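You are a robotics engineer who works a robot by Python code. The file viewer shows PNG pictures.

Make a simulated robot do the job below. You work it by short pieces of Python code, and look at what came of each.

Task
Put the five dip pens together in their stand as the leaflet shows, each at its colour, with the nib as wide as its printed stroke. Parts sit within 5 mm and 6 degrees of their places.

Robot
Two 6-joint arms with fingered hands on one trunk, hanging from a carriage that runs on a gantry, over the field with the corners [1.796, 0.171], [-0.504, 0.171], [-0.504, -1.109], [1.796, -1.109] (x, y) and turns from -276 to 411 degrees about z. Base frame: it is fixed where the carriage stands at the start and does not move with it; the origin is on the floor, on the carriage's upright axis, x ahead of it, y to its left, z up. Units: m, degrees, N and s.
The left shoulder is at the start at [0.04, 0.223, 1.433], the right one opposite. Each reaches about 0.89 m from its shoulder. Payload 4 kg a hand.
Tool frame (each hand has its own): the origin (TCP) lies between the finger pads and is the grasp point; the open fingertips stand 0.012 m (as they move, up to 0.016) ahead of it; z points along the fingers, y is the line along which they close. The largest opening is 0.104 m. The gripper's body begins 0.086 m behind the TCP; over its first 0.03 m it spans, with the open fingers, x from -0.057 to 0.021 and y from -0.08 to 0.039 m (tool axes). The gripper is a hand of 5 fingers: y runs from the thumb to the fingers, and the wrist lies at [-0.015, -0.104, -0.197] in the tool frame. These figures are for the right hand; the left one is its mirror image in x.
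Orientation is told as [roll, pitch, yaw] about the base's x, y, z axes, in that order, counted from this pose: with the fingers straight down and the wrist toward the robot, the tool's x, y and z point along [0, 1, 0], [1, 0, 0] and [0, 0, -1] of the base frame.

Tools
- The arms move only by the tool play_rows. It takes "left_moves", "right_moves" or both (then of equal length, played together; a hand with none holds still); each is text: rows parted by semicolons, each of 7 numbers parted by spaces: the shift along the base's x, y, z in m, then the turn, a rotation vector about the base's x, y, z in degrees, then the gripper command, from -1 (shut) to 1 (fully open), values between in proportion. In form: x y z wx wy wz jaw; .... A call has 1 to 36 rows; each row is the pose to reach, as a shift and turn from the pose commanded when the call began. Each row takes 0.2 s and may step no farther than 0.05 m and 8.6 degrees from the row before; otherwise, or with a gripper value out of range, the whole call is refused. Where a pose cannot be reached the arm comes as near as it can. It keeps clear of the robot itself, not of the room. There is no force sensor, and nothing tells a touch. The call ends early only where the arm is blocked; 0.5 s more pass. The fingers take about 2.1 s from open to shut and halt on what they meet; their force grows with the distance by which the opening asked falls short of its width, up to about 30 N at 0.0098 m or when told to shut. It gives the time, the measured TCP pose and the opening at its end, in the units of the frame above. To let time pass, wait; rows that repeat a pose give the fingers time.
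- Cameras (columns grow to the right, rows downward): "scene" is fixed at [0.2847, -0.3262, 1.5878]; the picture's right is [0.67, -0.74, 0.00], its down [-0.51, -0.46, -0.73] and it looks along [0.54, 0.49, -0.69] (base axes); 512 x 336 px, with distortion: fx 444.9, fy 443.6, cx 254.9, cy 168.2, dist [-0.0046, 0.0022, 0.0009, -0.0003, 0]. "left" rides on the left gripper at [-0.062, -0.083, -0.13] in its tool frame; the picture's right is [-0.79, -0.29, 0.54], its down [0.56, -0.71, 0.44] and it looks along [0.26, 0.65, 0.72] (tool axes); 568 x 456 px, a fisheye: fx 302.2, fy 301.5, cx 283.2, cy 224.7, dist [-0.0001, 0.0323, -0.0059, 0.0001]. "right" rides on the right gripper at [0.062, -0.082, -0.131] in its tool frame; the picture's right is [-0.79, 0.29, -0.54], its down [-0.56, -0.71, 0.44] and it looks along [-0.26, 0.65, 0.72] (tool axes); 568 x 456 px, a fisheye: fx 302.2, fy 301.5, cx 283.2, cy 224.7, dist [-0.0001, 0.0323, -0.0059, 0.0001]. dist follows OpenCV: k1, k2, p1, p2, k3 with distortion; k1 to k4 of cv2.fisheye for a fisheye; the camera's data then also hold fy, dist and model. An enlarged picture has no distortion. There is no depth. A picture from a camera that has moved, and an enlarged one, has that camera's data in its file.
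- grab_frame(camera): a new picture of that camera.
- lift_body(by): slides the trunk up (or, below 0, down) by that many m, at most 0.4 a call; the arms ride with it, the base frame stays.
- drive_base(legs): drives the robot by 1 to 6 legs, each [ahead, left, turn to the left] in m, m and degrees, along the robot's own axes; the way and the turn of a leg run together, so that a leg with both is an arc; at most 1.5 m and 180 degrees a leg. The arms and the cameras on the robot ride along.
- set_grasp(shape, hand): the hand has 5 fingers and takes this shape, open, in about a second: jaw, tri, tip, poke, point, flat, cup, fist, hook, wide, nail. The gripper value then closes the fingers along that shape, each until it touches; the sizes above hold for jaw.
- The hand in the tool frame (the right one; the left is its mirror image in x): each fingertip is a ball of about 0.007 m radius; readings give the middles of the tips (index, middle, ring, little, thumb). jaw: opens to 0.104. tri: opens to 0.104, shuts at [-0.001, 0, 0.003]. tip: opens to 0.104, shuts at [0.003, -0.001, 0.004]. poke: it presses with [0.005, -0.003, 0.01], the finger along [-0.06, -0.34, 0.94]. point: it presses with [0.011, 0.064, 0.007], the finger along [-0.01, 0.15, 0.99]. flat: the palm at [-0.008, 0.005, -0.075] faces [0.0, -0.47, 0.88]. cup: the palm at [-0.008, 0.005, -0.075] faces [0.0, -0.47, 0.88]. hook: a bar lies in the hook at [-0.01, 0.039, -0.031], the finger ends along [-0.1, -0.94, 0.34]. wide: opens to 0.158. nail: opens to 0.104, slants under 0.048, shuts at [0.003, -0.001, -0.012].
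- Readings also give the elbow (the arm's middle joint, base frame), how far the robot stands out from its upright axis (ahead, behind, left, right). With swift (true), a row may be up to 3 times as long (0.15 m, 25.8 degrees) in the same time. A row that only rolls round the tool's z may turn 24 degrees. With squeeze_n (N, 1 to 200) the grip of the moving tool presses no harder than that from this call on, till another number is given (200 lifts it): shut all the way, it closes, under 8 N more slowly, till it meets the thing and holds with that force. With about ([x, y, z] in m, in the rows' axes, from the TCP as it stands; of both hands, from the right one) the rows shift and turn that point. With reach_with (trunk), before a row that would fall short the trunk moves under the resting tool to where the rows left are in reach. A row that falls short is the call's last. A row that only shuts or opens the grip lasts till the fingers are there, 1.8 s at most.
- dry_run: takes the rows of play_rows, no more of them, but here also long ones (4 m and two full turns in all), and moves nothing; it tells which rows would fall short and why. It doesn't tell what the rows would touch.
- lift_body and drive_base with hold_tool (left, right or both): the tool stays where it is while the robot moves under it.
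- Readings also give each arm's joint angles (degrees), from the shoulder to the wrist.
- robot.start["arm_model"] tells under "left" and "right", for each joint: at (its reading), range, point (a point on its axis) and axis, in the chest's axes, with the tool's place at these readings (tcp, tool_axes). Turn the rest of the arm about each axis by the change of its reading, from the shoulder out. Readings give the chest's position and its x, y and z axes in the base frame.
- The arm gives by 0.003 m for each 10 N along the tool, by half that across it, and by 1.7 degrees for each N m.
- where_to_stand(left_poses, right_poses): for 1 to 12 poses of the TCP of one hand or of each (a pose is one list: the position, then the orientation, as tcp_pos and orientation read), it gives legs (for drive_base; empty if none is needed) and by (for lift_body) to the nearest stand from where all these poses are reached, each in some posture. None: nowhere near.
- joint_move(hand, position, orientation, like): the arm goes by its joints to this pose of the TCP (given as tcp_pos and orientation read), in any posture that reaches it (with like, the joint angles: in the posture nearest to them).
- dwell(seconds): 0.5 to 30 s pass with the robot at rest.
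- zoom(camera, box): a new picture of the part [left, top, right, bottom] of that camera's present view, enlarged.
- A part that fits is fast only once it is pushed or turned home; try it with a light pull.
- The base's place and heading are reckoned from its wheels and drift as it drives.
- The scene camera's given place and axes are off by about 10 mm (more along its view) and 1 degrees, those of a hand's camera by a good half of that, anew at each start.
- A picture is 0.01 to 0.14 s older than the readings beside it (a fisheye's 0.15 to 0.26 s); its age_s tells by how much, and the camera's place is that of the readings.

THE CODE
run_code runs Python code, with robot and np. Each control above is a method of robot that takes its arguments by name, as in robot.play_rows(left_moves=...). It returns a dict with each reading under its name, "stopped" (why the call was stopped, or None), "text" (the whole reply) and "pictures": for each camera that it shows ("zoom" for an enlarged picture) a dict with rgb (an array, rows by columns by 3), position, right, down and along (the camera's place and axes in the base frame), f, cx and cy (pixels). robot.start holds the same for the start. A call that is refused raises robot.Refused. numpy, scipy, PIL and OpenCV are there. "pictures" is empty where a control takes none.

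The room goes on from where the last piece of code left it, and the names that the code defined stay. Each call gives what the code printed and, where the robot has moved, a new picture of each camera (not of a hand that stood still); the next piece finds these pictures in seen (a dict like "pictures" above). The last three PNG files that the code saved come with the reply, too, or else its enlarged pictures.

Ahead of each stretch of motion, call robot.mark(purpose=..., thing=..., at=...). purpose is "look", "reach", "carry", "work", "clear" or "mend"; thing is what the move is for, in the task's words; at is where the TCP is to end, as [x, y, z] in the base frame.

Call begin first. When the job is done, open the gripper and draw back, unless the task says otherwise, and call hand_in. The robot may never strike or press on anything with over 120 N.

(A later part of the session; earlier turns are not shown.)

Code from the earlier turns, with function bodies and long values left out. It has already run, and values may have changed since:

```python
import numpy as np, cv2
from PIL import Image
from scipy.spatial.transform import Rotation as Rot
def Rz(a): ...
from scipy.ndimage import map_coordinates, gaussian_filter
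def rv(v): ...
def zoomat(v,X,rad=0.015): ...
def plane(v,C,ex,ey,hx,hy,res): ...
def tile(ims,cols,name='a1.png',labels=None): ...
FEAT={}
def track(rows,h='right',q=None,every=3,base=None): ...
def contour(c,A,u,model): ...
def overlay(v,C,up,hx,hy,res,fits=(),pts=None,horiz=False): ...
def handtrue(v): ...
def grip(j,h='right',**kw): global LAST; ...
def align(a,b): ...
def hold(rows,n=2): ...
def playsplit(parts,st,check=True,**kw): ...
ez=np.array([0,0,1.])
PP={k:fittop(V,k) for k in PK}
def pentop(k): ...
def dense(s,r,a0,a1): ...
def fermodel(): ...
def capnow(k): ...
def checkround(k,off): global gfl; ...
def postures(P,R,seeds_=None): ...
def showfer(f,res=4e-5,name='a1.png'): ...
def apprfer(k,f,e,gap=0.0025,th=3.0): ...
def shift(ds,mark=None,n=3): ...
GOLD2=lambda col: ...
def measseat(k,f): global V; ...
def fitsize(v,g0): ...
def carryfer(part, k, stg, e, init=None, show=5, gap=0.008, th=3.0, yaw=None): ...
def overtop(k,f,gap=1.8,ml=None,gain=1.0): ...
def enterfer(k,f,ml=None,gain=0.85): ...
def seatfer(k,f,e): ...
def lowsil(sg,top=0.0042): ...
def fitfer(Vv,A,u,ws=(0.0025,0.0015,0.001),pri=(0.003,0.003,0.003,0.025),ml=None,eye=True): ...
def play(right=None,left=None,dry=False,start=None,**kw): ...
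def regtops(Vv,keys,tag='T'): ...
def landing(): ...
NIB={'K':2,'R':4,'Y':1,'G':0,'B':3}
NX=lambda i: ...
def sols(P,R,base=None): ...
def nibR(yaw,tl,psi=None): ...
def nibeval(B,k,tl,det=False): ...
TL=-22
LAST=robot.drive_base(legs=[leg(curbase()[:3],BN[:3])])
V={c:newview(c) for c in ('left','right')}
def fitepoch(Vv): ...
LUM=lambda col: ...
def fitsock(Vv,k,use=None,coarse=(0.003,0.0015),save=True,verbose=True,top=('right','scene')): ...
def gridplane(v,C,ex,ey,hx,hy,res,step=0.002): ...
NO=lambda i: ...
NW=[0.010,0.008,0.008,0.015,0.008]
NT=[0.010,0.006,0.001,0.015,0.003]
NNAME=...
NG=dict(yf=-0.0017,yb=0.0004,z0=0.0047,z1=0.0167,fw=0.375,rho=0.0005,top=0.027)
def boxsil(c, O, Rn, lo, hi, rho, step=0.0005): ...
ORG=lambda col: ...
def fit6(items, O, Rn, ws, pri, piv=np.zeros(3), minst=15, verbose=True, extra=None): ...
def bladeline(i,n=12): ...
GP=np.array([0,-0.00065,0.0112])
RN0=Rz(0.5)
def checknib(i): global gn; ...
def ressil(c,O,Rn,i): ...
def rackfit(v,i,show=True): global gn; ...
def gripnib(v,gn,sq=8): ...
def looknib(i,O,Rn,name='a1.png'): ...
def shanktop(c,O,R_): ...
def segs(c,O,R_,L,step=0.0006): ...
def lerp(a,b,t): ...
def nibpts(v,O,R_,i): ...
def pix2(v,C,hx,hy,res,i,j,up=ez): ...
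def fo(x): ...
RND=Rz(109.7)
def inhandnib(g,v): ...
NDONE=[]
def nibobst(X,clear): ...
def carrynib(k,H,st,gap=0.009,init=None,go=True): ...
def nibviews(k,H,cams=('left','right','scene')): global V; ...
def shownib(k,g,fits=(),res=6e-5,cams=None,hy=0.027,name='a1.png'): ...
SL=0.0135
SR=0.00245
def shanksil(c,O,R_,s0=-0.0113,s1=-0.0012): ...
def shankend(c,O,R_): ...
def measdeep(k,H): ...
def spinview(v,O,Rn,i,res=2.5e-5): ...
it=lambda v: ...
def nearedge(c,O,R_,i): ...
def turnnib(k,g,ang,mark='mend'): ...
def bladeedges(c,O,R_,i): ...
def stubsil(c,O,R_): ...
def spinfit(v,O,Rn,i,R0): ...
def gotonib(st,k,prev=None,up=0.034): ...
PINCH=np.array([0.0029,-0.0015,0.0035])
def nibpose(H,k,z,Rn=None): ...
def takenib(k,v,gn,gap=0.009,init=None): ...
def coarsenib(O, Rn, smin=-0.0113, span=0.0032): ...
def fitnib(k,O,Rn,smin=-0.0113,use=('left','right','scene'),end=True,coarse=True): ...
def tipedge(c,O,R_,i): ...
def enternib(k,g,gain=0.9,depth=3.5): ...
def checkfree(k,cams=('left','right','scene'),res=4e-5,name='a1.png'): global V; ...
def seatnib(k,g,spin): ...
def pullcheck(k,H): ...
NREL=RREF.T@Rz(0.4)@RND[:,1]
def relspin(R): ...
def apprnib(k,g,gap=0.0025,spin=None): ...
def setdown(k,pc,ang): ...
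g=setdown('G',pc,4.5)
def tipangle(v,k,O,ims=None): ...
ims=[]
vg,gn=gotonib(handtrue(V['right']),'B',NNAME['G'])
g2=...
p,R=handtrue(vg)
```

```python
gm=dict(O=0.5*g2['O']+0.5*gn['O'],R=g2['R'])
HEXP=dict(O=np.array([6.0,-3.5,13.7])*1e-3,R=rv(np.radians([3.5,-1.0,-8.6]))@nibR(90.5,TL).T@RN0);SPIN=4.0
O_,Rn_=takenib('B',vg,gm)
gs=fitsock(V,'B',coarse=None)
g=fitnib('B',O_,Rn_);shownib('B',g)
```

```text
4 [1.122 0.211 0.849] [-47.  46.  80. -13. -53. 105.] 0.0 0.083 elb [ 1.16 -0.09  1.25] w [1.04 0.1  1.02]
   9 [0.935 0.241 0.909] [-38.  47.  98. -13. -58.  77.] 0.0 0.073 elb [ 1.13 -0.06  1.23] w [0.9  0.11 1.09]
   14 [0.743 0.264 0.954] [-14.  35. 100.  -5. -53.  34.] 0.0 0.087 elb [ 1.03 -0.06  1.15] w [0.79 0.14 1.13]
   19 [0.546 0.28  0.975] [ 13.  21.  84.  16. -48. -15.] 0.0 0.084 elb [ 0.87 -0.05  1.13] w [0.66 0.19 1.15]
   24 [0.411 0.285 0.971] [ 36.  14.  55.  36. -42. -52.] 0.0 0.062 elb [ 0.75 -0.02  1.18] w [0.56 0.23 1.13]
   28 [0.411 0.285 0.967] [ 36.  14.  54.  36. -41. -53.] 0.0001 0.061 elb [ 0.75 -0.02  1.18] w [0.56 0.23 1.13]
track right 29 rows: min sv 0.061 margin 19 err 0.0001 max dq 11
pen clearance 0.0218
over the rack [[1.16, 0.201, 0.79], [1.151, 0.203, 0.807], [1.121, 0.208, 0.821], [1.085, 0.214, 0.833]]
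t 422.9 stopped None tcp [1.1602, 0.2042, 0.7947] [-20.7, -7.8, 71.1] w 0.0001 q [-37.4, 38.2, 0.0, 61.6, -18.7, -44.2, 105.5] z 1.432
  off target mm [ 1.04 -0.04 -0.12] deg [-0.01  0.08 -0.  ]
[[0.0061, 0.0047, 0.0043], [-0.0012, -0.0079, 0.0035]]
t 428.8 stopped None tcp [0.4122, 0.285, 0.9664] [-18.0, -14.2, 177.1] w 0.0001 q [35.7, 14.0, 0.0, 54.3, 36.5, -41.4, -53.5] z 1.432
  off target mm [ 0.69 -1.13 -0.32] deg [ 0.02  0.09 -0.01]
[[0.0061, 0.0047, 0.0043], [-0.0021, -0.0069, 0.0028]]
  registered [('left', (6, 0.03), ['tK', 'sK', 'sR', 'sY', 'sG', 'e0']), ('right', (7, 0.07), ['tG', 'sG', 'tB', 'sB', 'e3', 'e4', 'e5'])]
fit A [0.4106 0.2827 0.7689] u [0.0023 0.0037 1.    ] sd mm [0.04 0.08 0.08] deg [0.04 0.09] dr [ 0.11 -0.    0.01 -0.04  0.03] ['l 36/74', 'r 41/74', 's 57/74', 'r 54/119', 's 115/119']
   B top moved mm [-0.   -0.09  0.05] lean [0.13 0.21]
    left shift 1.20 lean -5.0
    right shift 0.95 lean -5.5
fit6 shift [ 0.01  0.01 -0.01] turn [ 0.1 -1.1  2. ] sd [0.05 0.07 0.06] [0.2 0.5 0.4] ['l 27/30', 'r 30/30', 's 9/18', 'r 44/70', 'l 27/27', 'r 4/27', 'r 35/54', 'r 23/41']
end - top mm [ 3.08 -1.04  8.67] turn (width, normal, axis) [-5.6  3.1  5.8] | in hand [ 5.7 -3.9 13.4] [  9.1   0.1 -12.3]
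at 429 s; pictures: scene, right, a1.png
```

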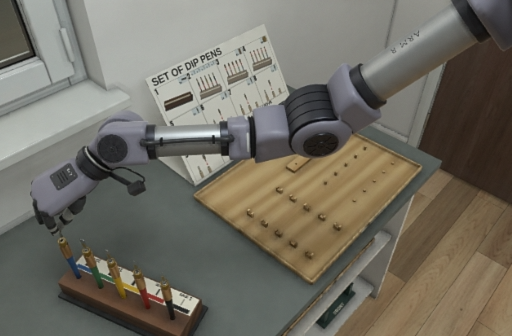

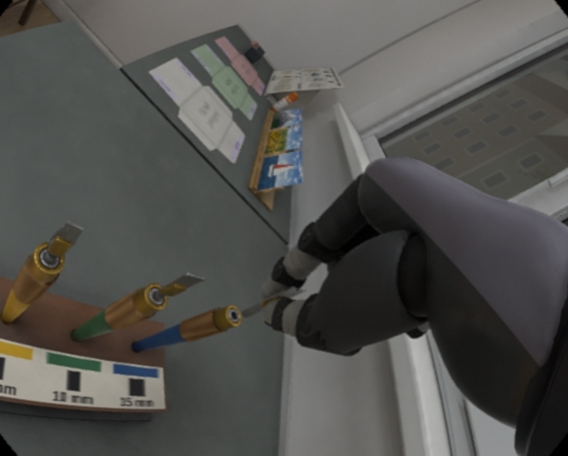

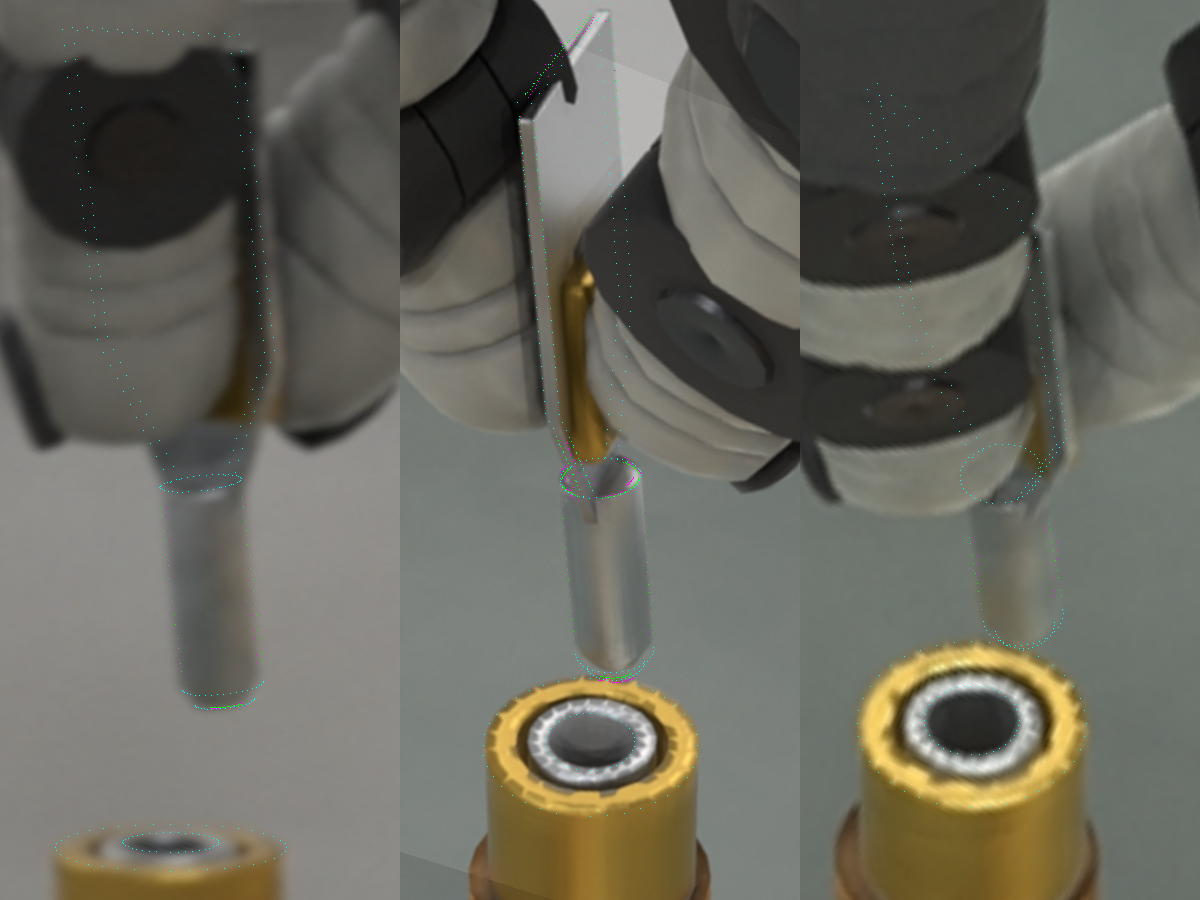

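```python
def apprnib(k,g,gap=0.003,spin=None):
    st=handtrue(V['right']);H=g['H'];u=PP[k]['u']+ez;u/=np.linalg.norm(u);Rn=align(g['R'][:,2],u)@g['R']
    if spin is not None: Rn=Rz(spin-g['turn'][2])@Rn
    Rm=rv(0.55*Rot.from_matrix(Rn@g['R'].T).as_rotvec())@g['R'];pm,Rh=nibpose(H,k,gap+0.0045,Rm);pm=pm+0.45*(g['end']-pentop(k))*[1,1,0]
    rows=[(pm,Rh,-1),(*nibpose(H,k,gap+0.003,Rn),-1),(*nibpose(H,k,gap,Rn),-1)];track(rows+[(*nibpose(H,k,-0.013,Rn),-1)],every=1)
    playsplit([(None,hold(rows,3))],st)
    O,Rn=nibviews(k,H);g=fitnib(k,O,Rn,coarse=True,end=False);shownib(k,g);print('expected turn after release',round(relspin(handtrue(V['right'])[1]),1));return g
g=apprnib('B',g,spin=4.0)
```

```text
0 [0.412 0.284 0.965] [ 34.  14.  56.  39. -38. -54.] 0.0 0.057 elb [ 0.76 -0.02  1.17] w [0.57 0.23 1.12]
   1 [0.412 0.284 0.963] [ 32.  15.  57.  42. -35. -55.] 0.0 0.053 elb [ 0.77 -0.03  1.17] w [0.57 0.22 1.11]
   2 [0.412 0.284 0.96 ] [ 32.  15.  56.  42. -35. -55.] 0.0001 0.052 elb [ 0.77 -0.03  1.17] w [0.57 0.22 1.1 ]
   3 [0.412 0.284 0.944] [ 33.  14.  52.  45. -32. -59.] 0.0 0.047 elb [ 0.76 -0.02  1.17] w [0.57 0.22 1.09]
track right 4 rows: min sv 0.047 margin 37 err 0.0001 max dq 4
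t 430.1 stopped None tcp [0.4115, 0.286, 0.9605] [-18.5, -20.4, 175.6] w 0.0001 q [32.7, 14.9, 0.0, 55.8, 43.1, -34.9, -56.2] z 1.432
  off target mm [-1.49  1.92  0.73] deg [-0.03 -0.1   0.15]
  registered [('left', (6, 0.05), ['tK', 'sK', 'sR', 'sY', 'sG', 'e0']), ('right', (7, 0.09), ['tG', 'sG', 'tB', 'sB', 'e3', 'e4', 'e5'])]
    left shift -0.50 lean 3.0
    right shift -1.15 lean 1.5
fit6 shift [0.01 0.   0.1 ] turn [-0.1 -0.3 -0.3] sd [0.05 0.08 0.13] [0.3 0.7 0.6] ['l 30/30', 'r 28/30', 's 15/18', 'r 43/70', 'r 29/54', 'r 17/41']
end - top mm [-0.97  0.12  3.94] turn (width, normal, axis) [ 1.6 -2.6  3.8] | in hand [ 6.7 -3.5 12.8] [  6.5  -1.7 -11.5]
expected turn after release -5.2
at 430 s; pictures: scene, right, a1.png
```

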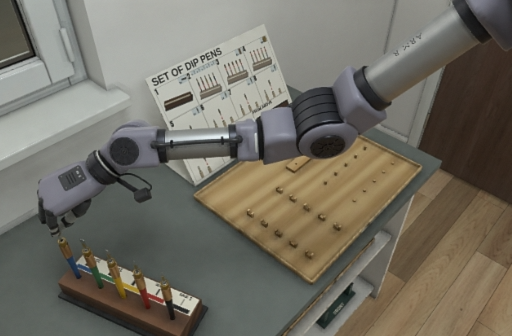

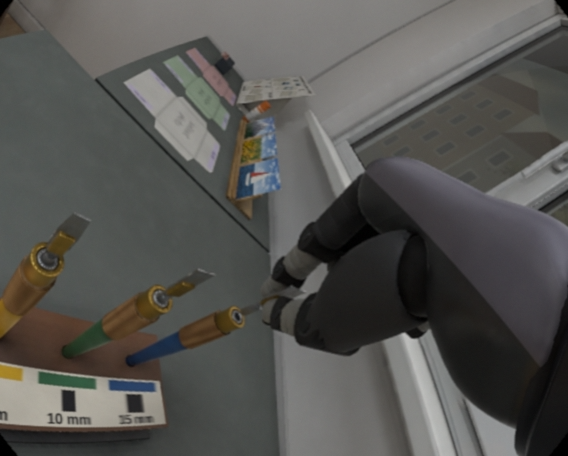

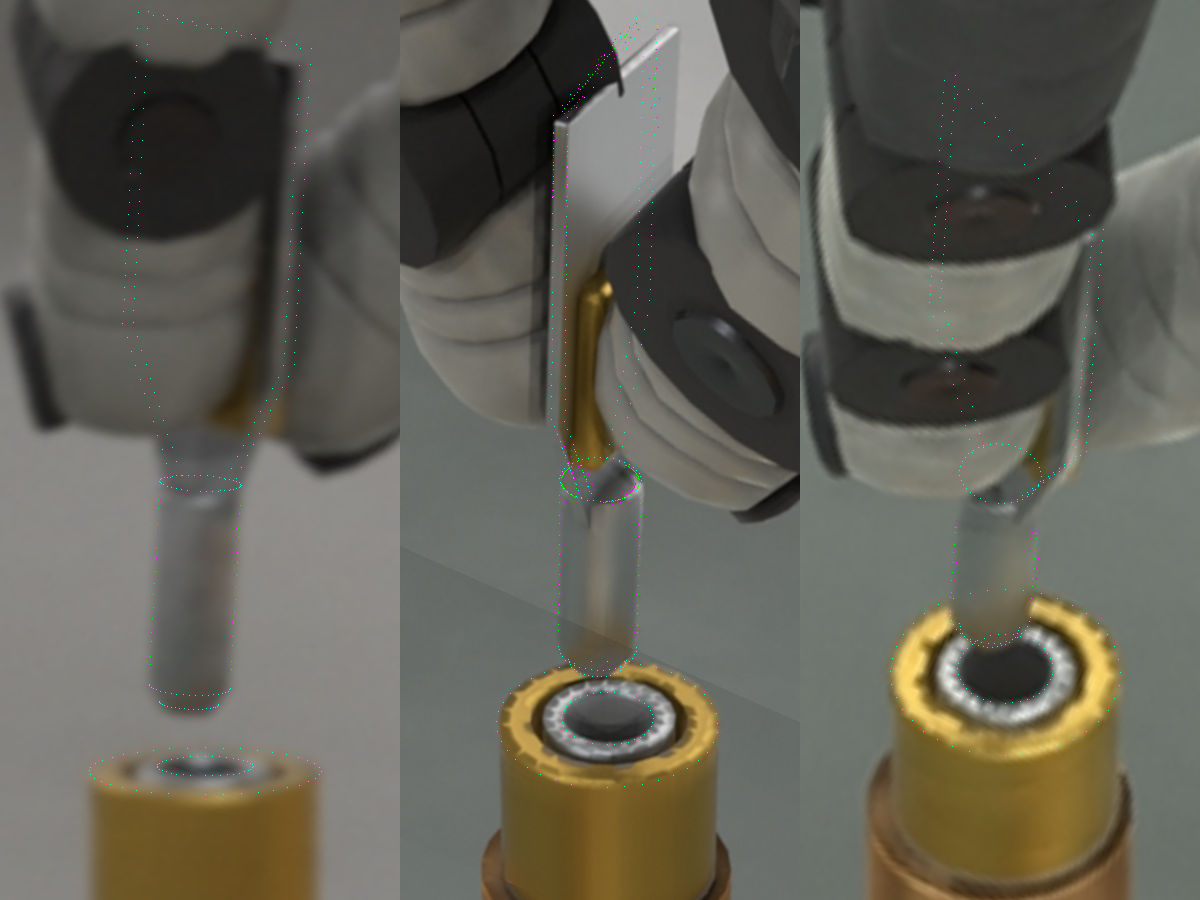

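```python
def refitnib(k,g,smin=-0.0113,end=True):
    i=NIB[k];best=None;v=V['right']
    it=[(V[c],lambda c,O,R_:shanksil(c,O,R_,smin),None) for c in ('left','right')]+[(v,lambda c,O,R_:contour(c,O,R_[:,2],[dense(-0.0001,SR-0.0001,5,100)])[:2],None)]+([(V['left'],shankend,None)] if end else [])
    def far(c,O,R_):
        w,t=NW[i]/2,NT[i]/2;T=NG['top']-0.0005
        return segs(c,O,R_,[((w,-0.0004,0.019),(t,-0.0004,T-0.001),(1,0,0)),((-w,-0.0004,0.017),(-t,-0.0004,T-0.001),(0,-1,0)),((-w,0.0004,0.017),(-t,0.0004,T-0.001),(0,1,0)),((t*0.9,-0.0004,T),(-t*0.9,-0.0004,T),(0,-1,1))],0.0004)
    it.append((v,far,None))
    for sp in (0,-3,-6,-9,3):
        h=fit6(it,g['O'],g['R']@Rz(sp),(0.0007,0.0004,0.0003),(0.001,0.001,0.001,0.04,0.04,0.08),piv=np.array([0,0,-0.006]),minst=3,verbose=False)
        sc=sum(((np.abs(d[3])<1.5e-4)&d[4]).sum() for d in h['dbg'])
        if best is None or sc>best[0]: best=(sc,h)
    g=best[1];E=g['O']-g['R'][:,2]*SL;g['end']=E;g['H']=inhandnib(g,v);g['turn']=np.degrees(Rot.from_matrix((align(ez,PP[k]['u'])@RND).T@g['R']).as_rotvec())
    print('inliers',best[0],'end - top mm',((E-pentop(k))*1e3).round(2),'turn',g['turn'].round(1));shownib(k,g);return g
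g=refitnib('B',g)
```

```text
inliers 158 end - top mm [-1.04 -0.05  3.49] turn [ 1.9 -1.   0.7]
at 430 s; pictures: a1.png
```

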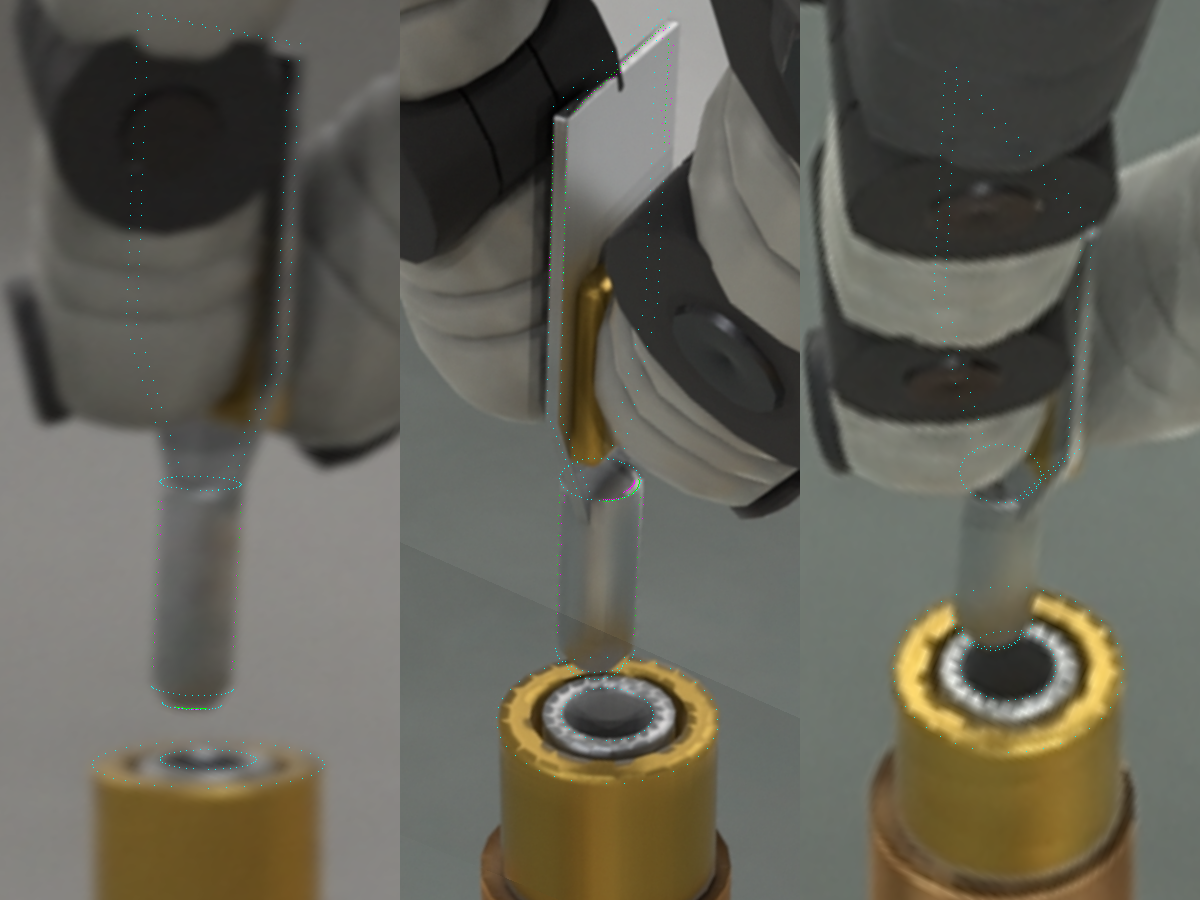

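```python
def enternib(k,g,gain=0.9,depth=3.5):
    d=(g['end']-pentop(k))*1e3;x,y=-gain*d[:2]
    shift([(x,y,min(0,1.6-d[2])),(x,y,min(0,0.4-d[2])),(x,y,-1.5-d[2]),(x,y,-depth-d[2])],mark=('work',NNAME[k],pentop(k)+[0,0,0.015]),n=2)
    O,Rn=nibviews(k,g['H']);sm=-SL+depth*1e-3+0.0015;O,Rn=coarsenib(O,Rn,sm,span=0.002);g=refitnib(k,dict(O=O,R=Rn),smin=sm,end=False);gs=fitsock(V,k,coarse=(0.002,0.001),save=False,verbose=False,top=());return g,gs
g,gs=enternib('B',g)
```

```text
t 431.4 stopped None tcp [0.4137, 0.2855, 0.954] [-18.5, -20.4, 175.6] w 0.0001 q [33.1, 14.8, 0.0, 54.0, 44.4, -33.9, -57.9] z 1.432
  off target mm [-0.49 -0.51 -1.14] deg [0.09 0.07 0.05]
  registered [('left', (6, 0.05), ['tK', 'sK', 'sR', 'sY', 'sG', 'e0']), ('right', (7, 0.05), ['tG', 'sG', 'tB', 'sB', 'e3', 'e4', 'e5'])]
    left shift -0.15 lean 0.0
    right shift 0.10 lean 0.0
inliers 130 end - top mm [-0.65 -0.03 -4.02] turn [ 2.3 -0.8 -1.4]
   B top moved mm [-0.33 -0.07 -0.15] lean [-0.01  0.15]
at 431 s; pictures: scene, right, a1.png
```

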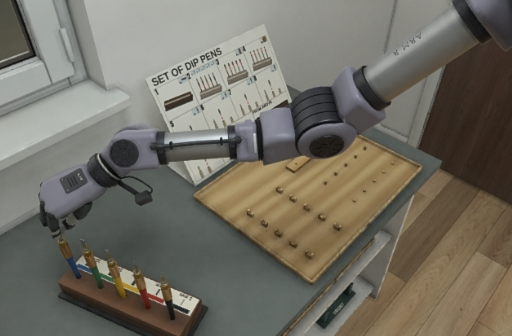

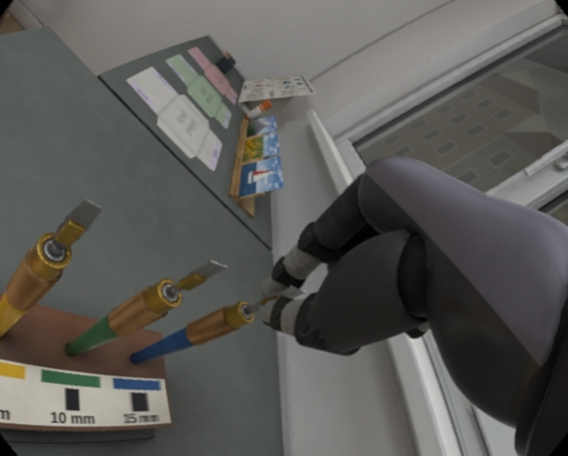

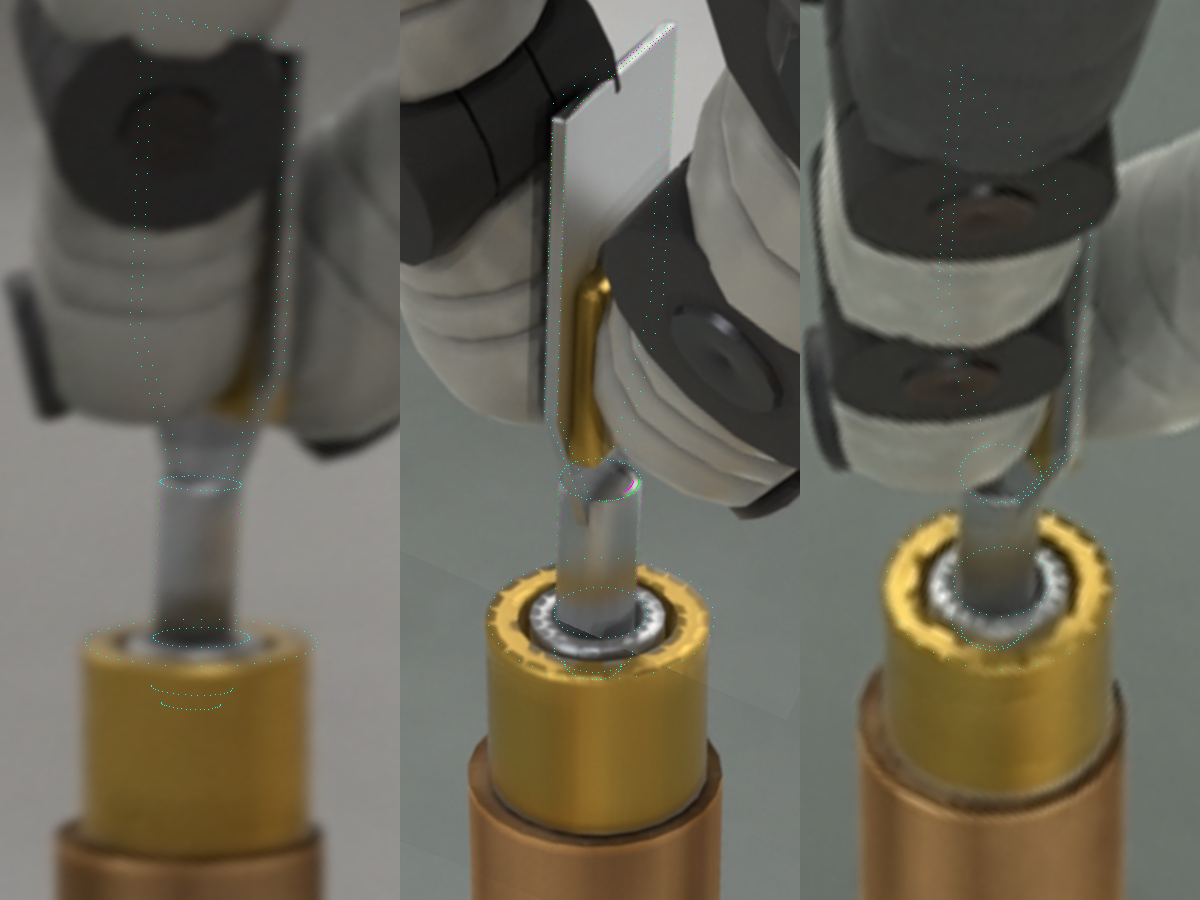

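```python
import inspect
pc=seatnib('B',g,1.5)
print(pc, relspin(handtrue(V['right'])[1]))
```

```text
t 433.9 stopped None tcp [0.4141, 0.2867, 0.9484] [-18.4, -20.4, 176.6] w 0.0001 q [33.6, 15.3, 0.0, 52.8, 47.4, -34.4, -61.2] z 1.432
  off target mm [ 0.47 -0.09 -0.16] deg [-0.1  -0.08 -0.21]
  registered [('left', (6, 0.04), ['tK', 'sK', 'sR', 'sY', 'sG', 'e0']), ('right', (7, 0.06), ['tG', 'sG', 'tB', 'sB', 'e3', 'e4', 'e5'])]
   B top moved mm [ 0.9   0.4  -0.16] lean [0.62 0.18]
pen lifted mm [2.1 2.5] | shank top over resting pen top, by the hand [ 1.05 -0.08  6.03]
fit6 shift [-0.33  0.12  0.12] turn [ 0.5 -0.   2. ] sd [0.24 0.25 0.19] [0.2 0.3 0.4] ['r 41/70', 'r 47/53', 'r 24/41', 'r 6/24']
gripped turn [ 1.2 -0.1  1.9]
{'up': np.float64(2.1000000000000183), 'off': array([ 0.8993,  0.4019, -0.1597]), 'spin': np.float64(1.8509242257721619), 'C': array([0.4116, 0.2839, 0.9346])} -3.9195304768999413
at 434 s; pictures: scene, right, a1.png
```

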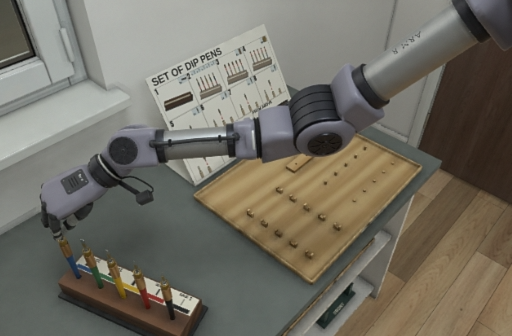

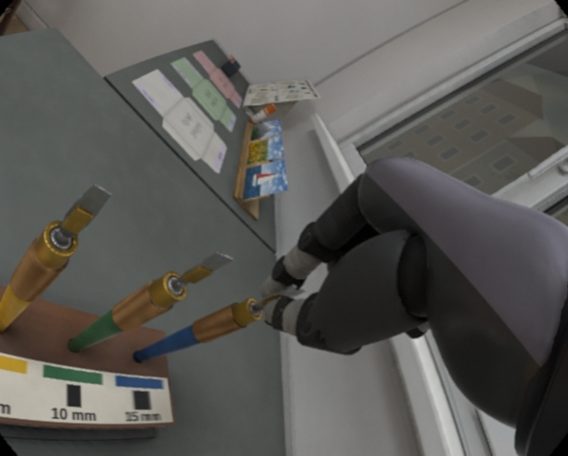

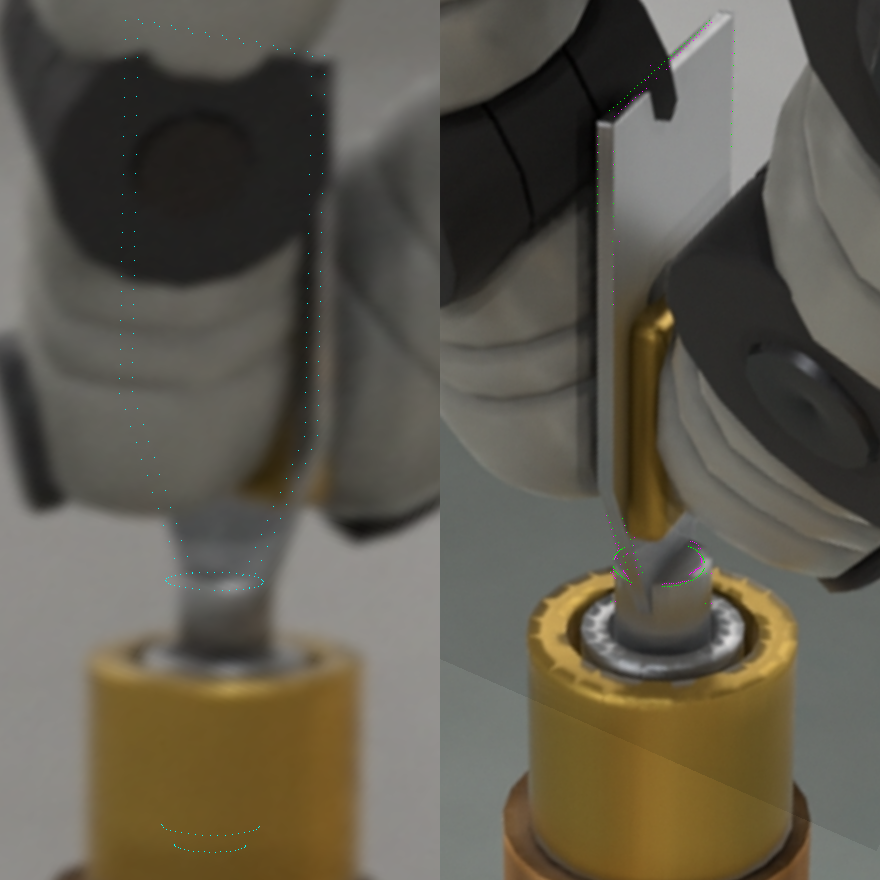

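```python
g=setdown('B',pc,0.0)
for c in ('scene','right'):
    try: print(c,tipangle(V[c],'B',g['O']))
    except Exception as e: print(c,e)
print(np.degrees(Rot.from_matrix(RND.T@g['R']).as_rotvec()).round(1))
```

```text
t 434.8 stopped None tcp [0.413, 0.2854, 0.9487] [-18.4, -20.5, 176.6] w 0.0001 q [33.7, 15.2, 0.0, 52.5, 47.5, -34.2, -61.4] z 1.432
  off target mm [-0.13  0.48  0.51] deg [-0.   -0.03 -0.03]
t 436.3 stopped None tcp [0.4129, 0.2854, 0.9488] [-18.4, -20.5, 176.6] w 0.0143 q [33.7, 15.2, 0.0, 52.5, 47.5, -34.2, -61.4] z 1.432
  tips [[0.0067, 0.0145, 0.0035], [-0.0097, -0.0041, -0.0479], [-0.0001, -0.0154, 0.0023]]
  registered [('left', (6, 0.05), ['tK', 'sK', 'sR', 'sY', 'sG', 'e0']), ('right', (7, 0.07), ['tG', 'sG', 'tB', 'sB', 'e3', 'e4', 'e5'])]
   B top moved mm [-0.43  0.23 -0.15] lean [-0.2  -0.05]
fit6 shift [ 0.29  0.08 -0.34] turn [-0.6 -0.1  0.1] sd [0.2  0.2  0.14] [0.3 0.3 0.3] ['r 133/138', 'r 18/24']
turn [ 0.3 -0.1 -5.3]
free nib: top of shank over pen top [ 0.02 -0.06  3.4 ]
scene (np.float64(-5.187047224821674), np.float64(0.021344178778676996))
right (np.float64(-5.438793192871759), np.float64(0.02502365362773772))
[ 0.3 -0.1 -5.3]
at 436 s; pictures: scene, right, a1.png
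```

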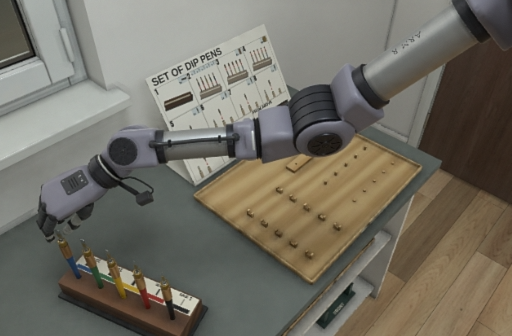

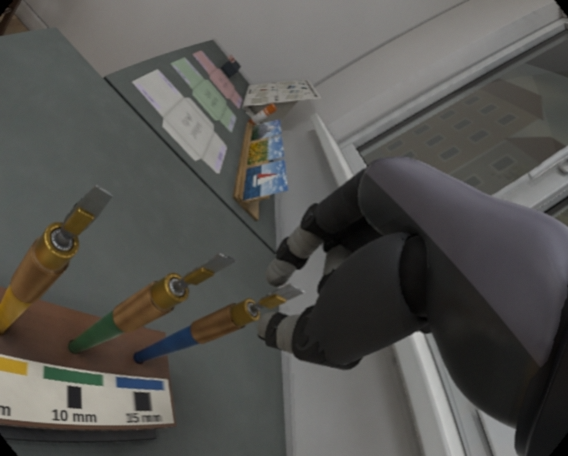

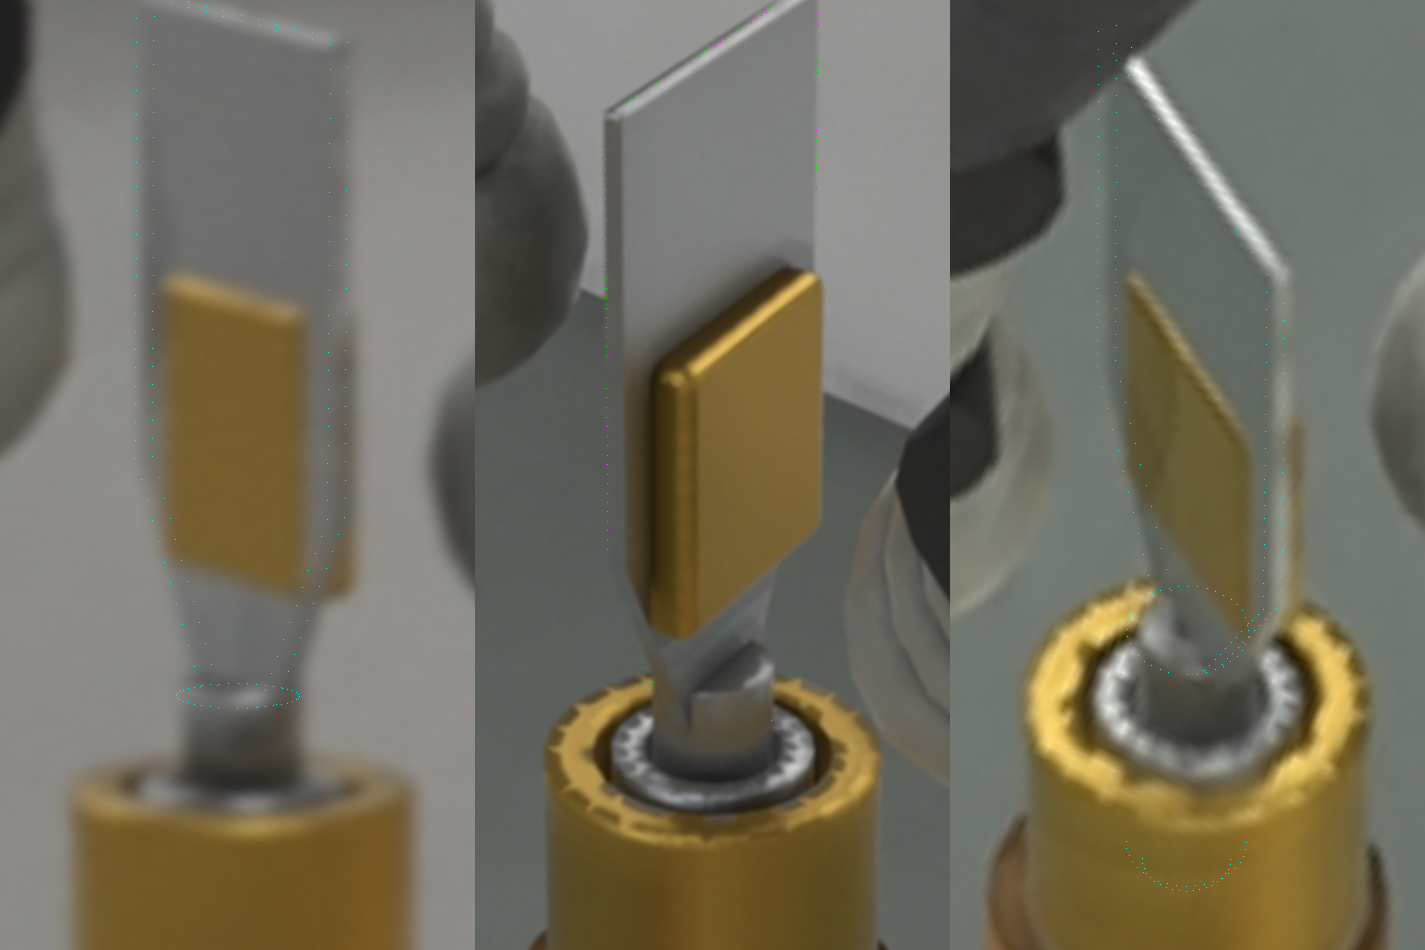

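```python
turnnib('B',g,5.5)
g=checkfree('B')
for c in ('scene','right'):
    try: print(c,tipangle(V[c],'B',g['O']))
    except Exception as e: print(c,e)
```

```text
t 437.4 stopped None tcp [0.4131, 0.2854, 0.9487] [-18.4, -20.4, 176.6] w 0.0 q [33.7, 15.2, 0.0, 52.5, 47.5, -34.2, -61.4] z 1.432
  tips [[0.0058, 0.0028, 0.0038], [-0.0105, -0.0035, -0.0493], [-0.0007, -0.0083, 0.0034]]
t 438.6 stopped None tcp [0.4135, 0.2858, 0.9482] [-18.9, -20.4, -177.5] w 0.0 q [36.5, 17.1, 0.0, 48.1, 57.5, -38.1, -73.2] z 1.432
  off target mm [-1.5  -0.41  0.31] deg [0.25 0.03 0.25]
t 440.1 stopped None tcp [0.4136, 0.2858, 0.9481] [-18.7, -20.4, -177.5] w 0.0148 q [36.5, 17.1, 0.0, 48.1, 57.5, -38.1, -73.2] z 1.432
  tips [[0.0074, 0.0126, 0.0041], [-0.0095, -0.0037, -0.0474], [-0.0001, -0.0147, 0.0026]]
  registered [('left', (6, 0.03), ['tK', 'sK', 'sR', 'sY', 'sG', 'e0']), ('right', (7, 0.07), ['tG', 'sG', 'tB', 'sB', 'e3', 'e4', 'e5'])]
   B top moved mm [ 0.56  0.72 -0.  ] lean [0.11 0.48]
fit6 shift [ 0.25 -0.01 -0.47] turn [-0.3 -0.1  0.2] sd [0.22 0.19 0.14] [0.2 0.3 0.3] ['r 135/136', 'r 24/24']
turn [ 0.   0.2 10.3]
free nib: top of shank over pen top [-0.01 -0.02  3.46]
scene (np.float64(6.290442654264616), np.float64(0.26234805621813073))
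right (np.float64(4.028126352651702), np.float64(0.1932184161986975))
at 440 s; pictures: scene, right, a1.png
```

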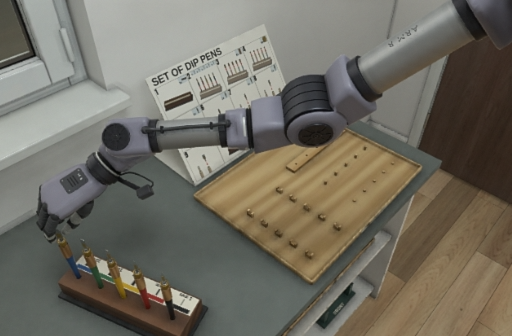

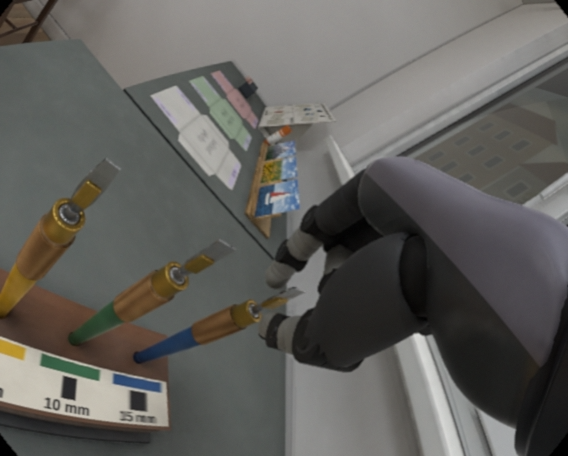

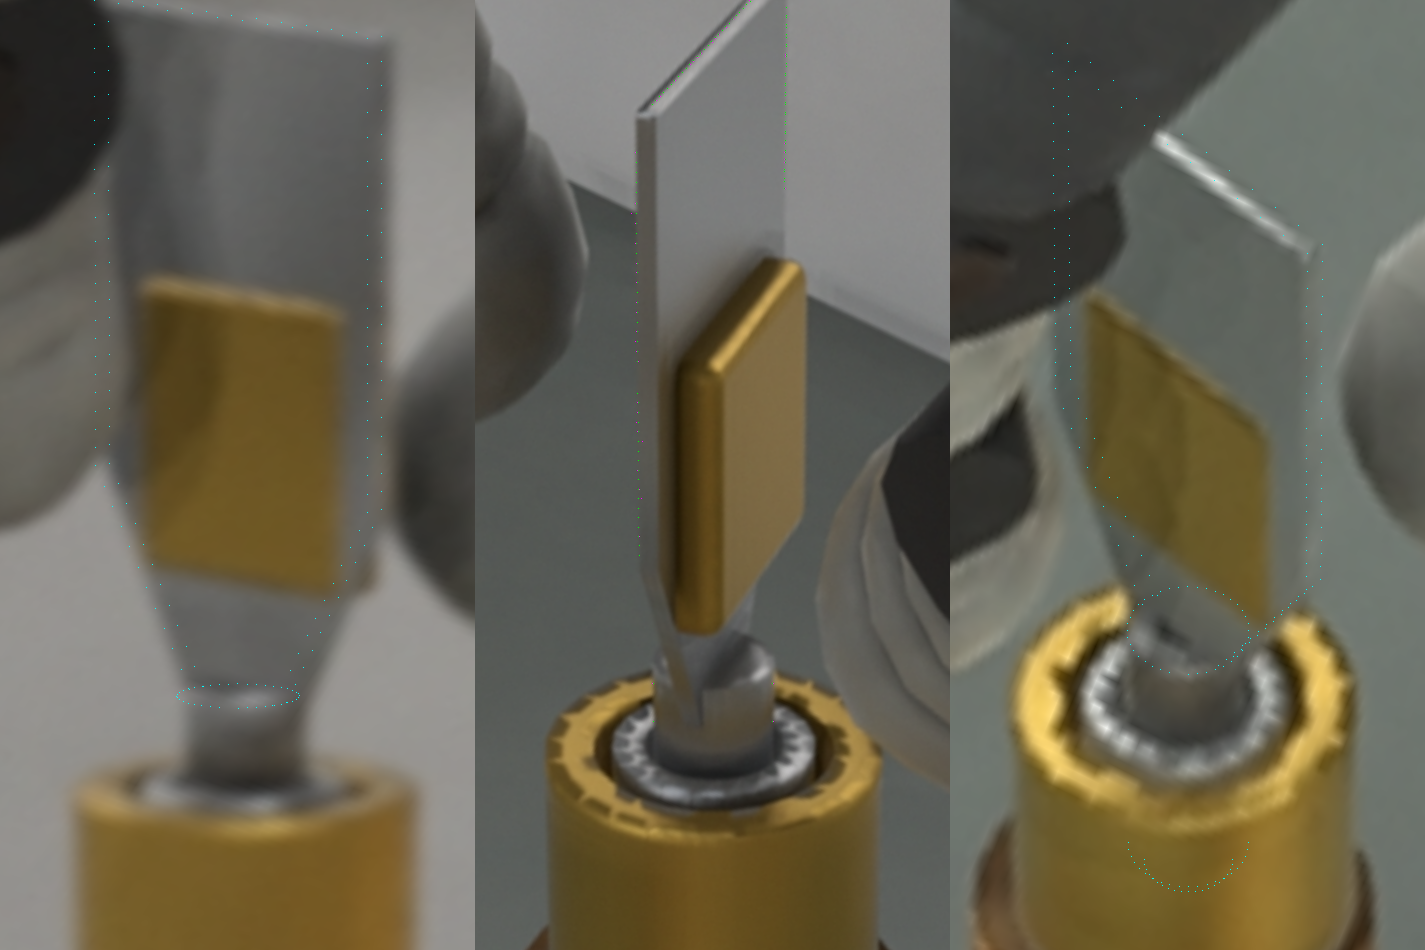

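```python
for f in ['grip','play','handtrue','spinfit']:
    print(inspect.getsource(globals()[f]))
p,R=handtrue(V['right']);print(p,relspin(R),'GP',GP,'NREL',NREL)
C=g['O']+g['R']@GP
print('grip point in tool',R.T@(C-p),'normal in tool',R.T@g['R'][:,1],'blade x in tool',R.T@g['R'][:,0])
print('pen lean',np.degrees(PP['B']['u'][:2]),PP['B']['A'],FEAT['hB'])
print({k:LAST[k] for k in LAST if k not in('pictures','text')})
```

```text
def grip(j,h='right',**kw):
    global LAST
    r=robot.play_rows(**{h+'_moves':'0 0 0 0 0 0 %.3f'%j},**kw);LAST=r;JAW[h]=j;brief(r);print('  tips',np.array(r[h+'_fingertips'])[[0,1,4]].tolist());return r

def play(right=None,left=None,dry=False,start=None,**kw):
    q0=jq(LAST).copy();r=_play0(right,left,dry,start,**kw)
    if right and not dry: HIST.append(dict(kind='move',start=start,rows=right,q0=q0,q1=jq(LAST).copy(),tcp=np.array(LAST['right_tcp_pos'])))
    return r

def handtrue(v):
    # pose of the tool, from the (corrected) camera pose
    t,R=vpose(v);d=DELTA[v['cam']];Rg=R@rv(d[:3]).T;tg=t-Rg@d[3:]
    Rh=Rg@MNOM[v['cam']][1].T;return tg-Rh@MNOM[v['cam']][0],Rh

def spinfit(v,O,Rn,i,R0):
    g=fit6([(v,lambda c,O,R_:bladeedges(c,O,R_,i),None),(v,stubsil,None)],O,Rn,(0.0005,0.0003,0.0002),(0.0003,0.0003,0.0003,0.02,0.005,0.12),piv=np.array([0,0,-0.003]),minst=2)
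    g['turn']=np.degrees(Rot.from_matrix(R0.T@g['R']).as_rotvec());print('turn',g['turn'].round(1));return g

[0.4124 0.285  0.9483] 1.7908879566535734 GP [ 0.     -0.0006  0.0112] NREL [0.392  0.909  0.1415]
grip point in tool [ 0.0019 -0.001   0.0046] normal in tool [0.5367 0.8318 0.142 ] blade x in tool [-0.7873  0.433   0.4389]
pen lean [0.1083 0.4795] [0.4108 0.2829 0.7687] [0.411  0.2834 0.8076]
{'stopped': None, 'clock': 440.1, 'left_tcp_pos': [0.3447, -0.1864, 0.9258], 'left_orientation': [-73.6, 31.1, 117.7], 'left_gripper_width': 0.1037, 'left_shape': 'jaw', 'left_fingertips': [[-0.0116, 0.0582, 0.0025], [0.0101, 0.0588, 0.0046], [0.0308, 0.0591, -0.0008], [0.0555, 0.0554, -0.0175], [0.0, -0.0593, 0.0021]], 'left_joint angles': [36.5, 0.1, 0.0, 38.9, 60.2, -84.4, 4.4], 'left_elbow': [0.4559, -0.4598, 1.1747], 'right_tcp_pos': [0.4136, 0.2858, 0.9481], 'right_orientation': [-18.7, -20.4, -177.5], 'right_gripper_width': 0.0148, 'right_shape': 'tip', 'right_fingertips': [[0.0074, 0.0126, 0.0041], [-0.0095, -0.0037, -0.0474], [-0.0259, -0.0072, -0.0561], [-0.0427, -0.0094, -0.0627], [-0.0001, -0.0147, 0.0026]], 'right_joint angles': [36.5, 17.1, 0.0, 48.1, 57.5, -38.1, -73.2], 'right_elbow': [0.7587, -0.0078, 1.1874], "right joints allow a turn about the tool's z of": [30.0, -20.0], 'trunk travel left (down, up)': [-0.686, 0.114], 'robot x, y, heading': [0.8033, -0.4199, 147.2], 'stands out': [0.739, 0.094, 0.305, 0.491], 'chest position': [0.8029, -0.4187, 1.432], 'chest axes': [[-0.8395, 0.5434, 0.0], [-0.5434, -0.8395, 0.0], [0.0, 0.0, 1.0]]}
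at 440 s; pictures: none, as the robot has not moved
```

```python
st=handtrue(V['right']);Cp=st[0]+st[1]@np.array([0.0022,-0.0022,0.0044]);print('pinch centre',Cp.round(4),'hole',FEAT['hB'].round(4))
dxy=np.r_[FEAT['hB'][:2]-Cp[:2],0];print(dxy*1e3)
robot.mark(purpose='mend',thing=NNAME['B'],at=st[0].tolist());grip(-1,squeeze_n=2)
ang=-7.0
rows=[(Cp+0.5*dxy*s_+Rz(ang*s_)@(st[0]-Cp),Rz(ang*s_)@st[1],-1) for s_ in (0.2,0.55,0.85,1)]
playsplit([(None,hold(rows,2))],st)
H=inhandnib(g,V['right'])
def gripcheck(k,H):
    O,Rn=nibviews(k,H);gs=fitsock(V,k,coarse=(0.002,0.001),save=False,verbose=False,top=(),use=['left','right']);v=V['right'];i=NIB[k]
    Os=gs['A']+gs['u']*0.1636;best=None
    for sp in (0,-4,4,-8):
        h=fit6([(v,shanktop,None),(v,lambda c,O,R_:nearedge(c,O,R_,i),None),(v,lambda c,O,R_:tipedge(c,O,R_,i),None),(v,stubsil,None)],Os,align(Rn[:,2],gs['u'])@Rn@Rz(sp),(0.0009,0.0006,0.0004,0.0003),(0.0004,0.0004,0.0004,0.02,0.005,0.12),piv=np.array([0,0,-0.003]),minst=3,verbose=False)
        sc=sum(((np.abs(d[3])<1.5e-4)&d[4]).sum() for d in h['dbg']);print(sp,sc,np.degrees(Rot.from_matrix(RND.T@h['R']).as_rotvec()).round(1))
        if best is None or sc>best[0]: best=(sc,h)
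    h=best[1];print('relspin',relspin(handtrue(v)[1]),'pen top',(gs['A']+0.16*gs['u']).round(4))
    tile([overlay(V[c],Os+[0,0,0.009],ez,0.011,0.022,5e-5,[h],pts=nibpts(V[c],h['O'],h['R'],i) if c!='right' else None) for c in V],3);return h
h=gripcheck('B',H)
```

```text
pinch centre [0.4128 0.2843 0.943 ] hole [0.411  0.2834 0.8076]
[-1.8739 -0.9501  0.    ]
t 441.2 stopped None tcp [0.4135, 0.2859, 0.9483] [-18.7, -20.4, -177.5] w 0.0002 q [36.5, 17.1, 0.0, 48.1, 57.5, -38.1, -73.2] z 1.432
  tips [[0.0049, 0.0043, 0.0043], [-0.0095, -0.0037, -0.0474], [-0.0006, -0.0093, 0.0026]]
t 442.6 stopped None tcp [0.4135, 0.2862, 0.9477] [-18.5, -20.4, 175.3] w 0.0002 q [33.6, 14.6, 0.0, 52.4, 45.0, -33.0, -58.9] z 1.432
  off target mm [-0.35  0.47  0.34] deg [-0.07  0.07 -0.13]
  registered [('left', (6, 0.04), ['tK', 'sK', 'sR', 'sY', 'sG', 'e0']), ('right', (7, 0.06), ['tG', 'sG', 'tB', 'sB', 'e3', 'e4', 'e5'])]
   B top moved mm [ 0.38  0.39 -0.01] lean [0.47 0.63]
0 119 [1.1 0.4 1.1]
-4 123 [0.9 0.4 1.1]
4 121 [1.1 0.4 1.1]
-8 130 [0.9 0.4 1.1]
relspin -5.413784137910434 pen top [0.4115 0.2847 0.9287]
at 443 s; pictures: scene, right, a1.png
```

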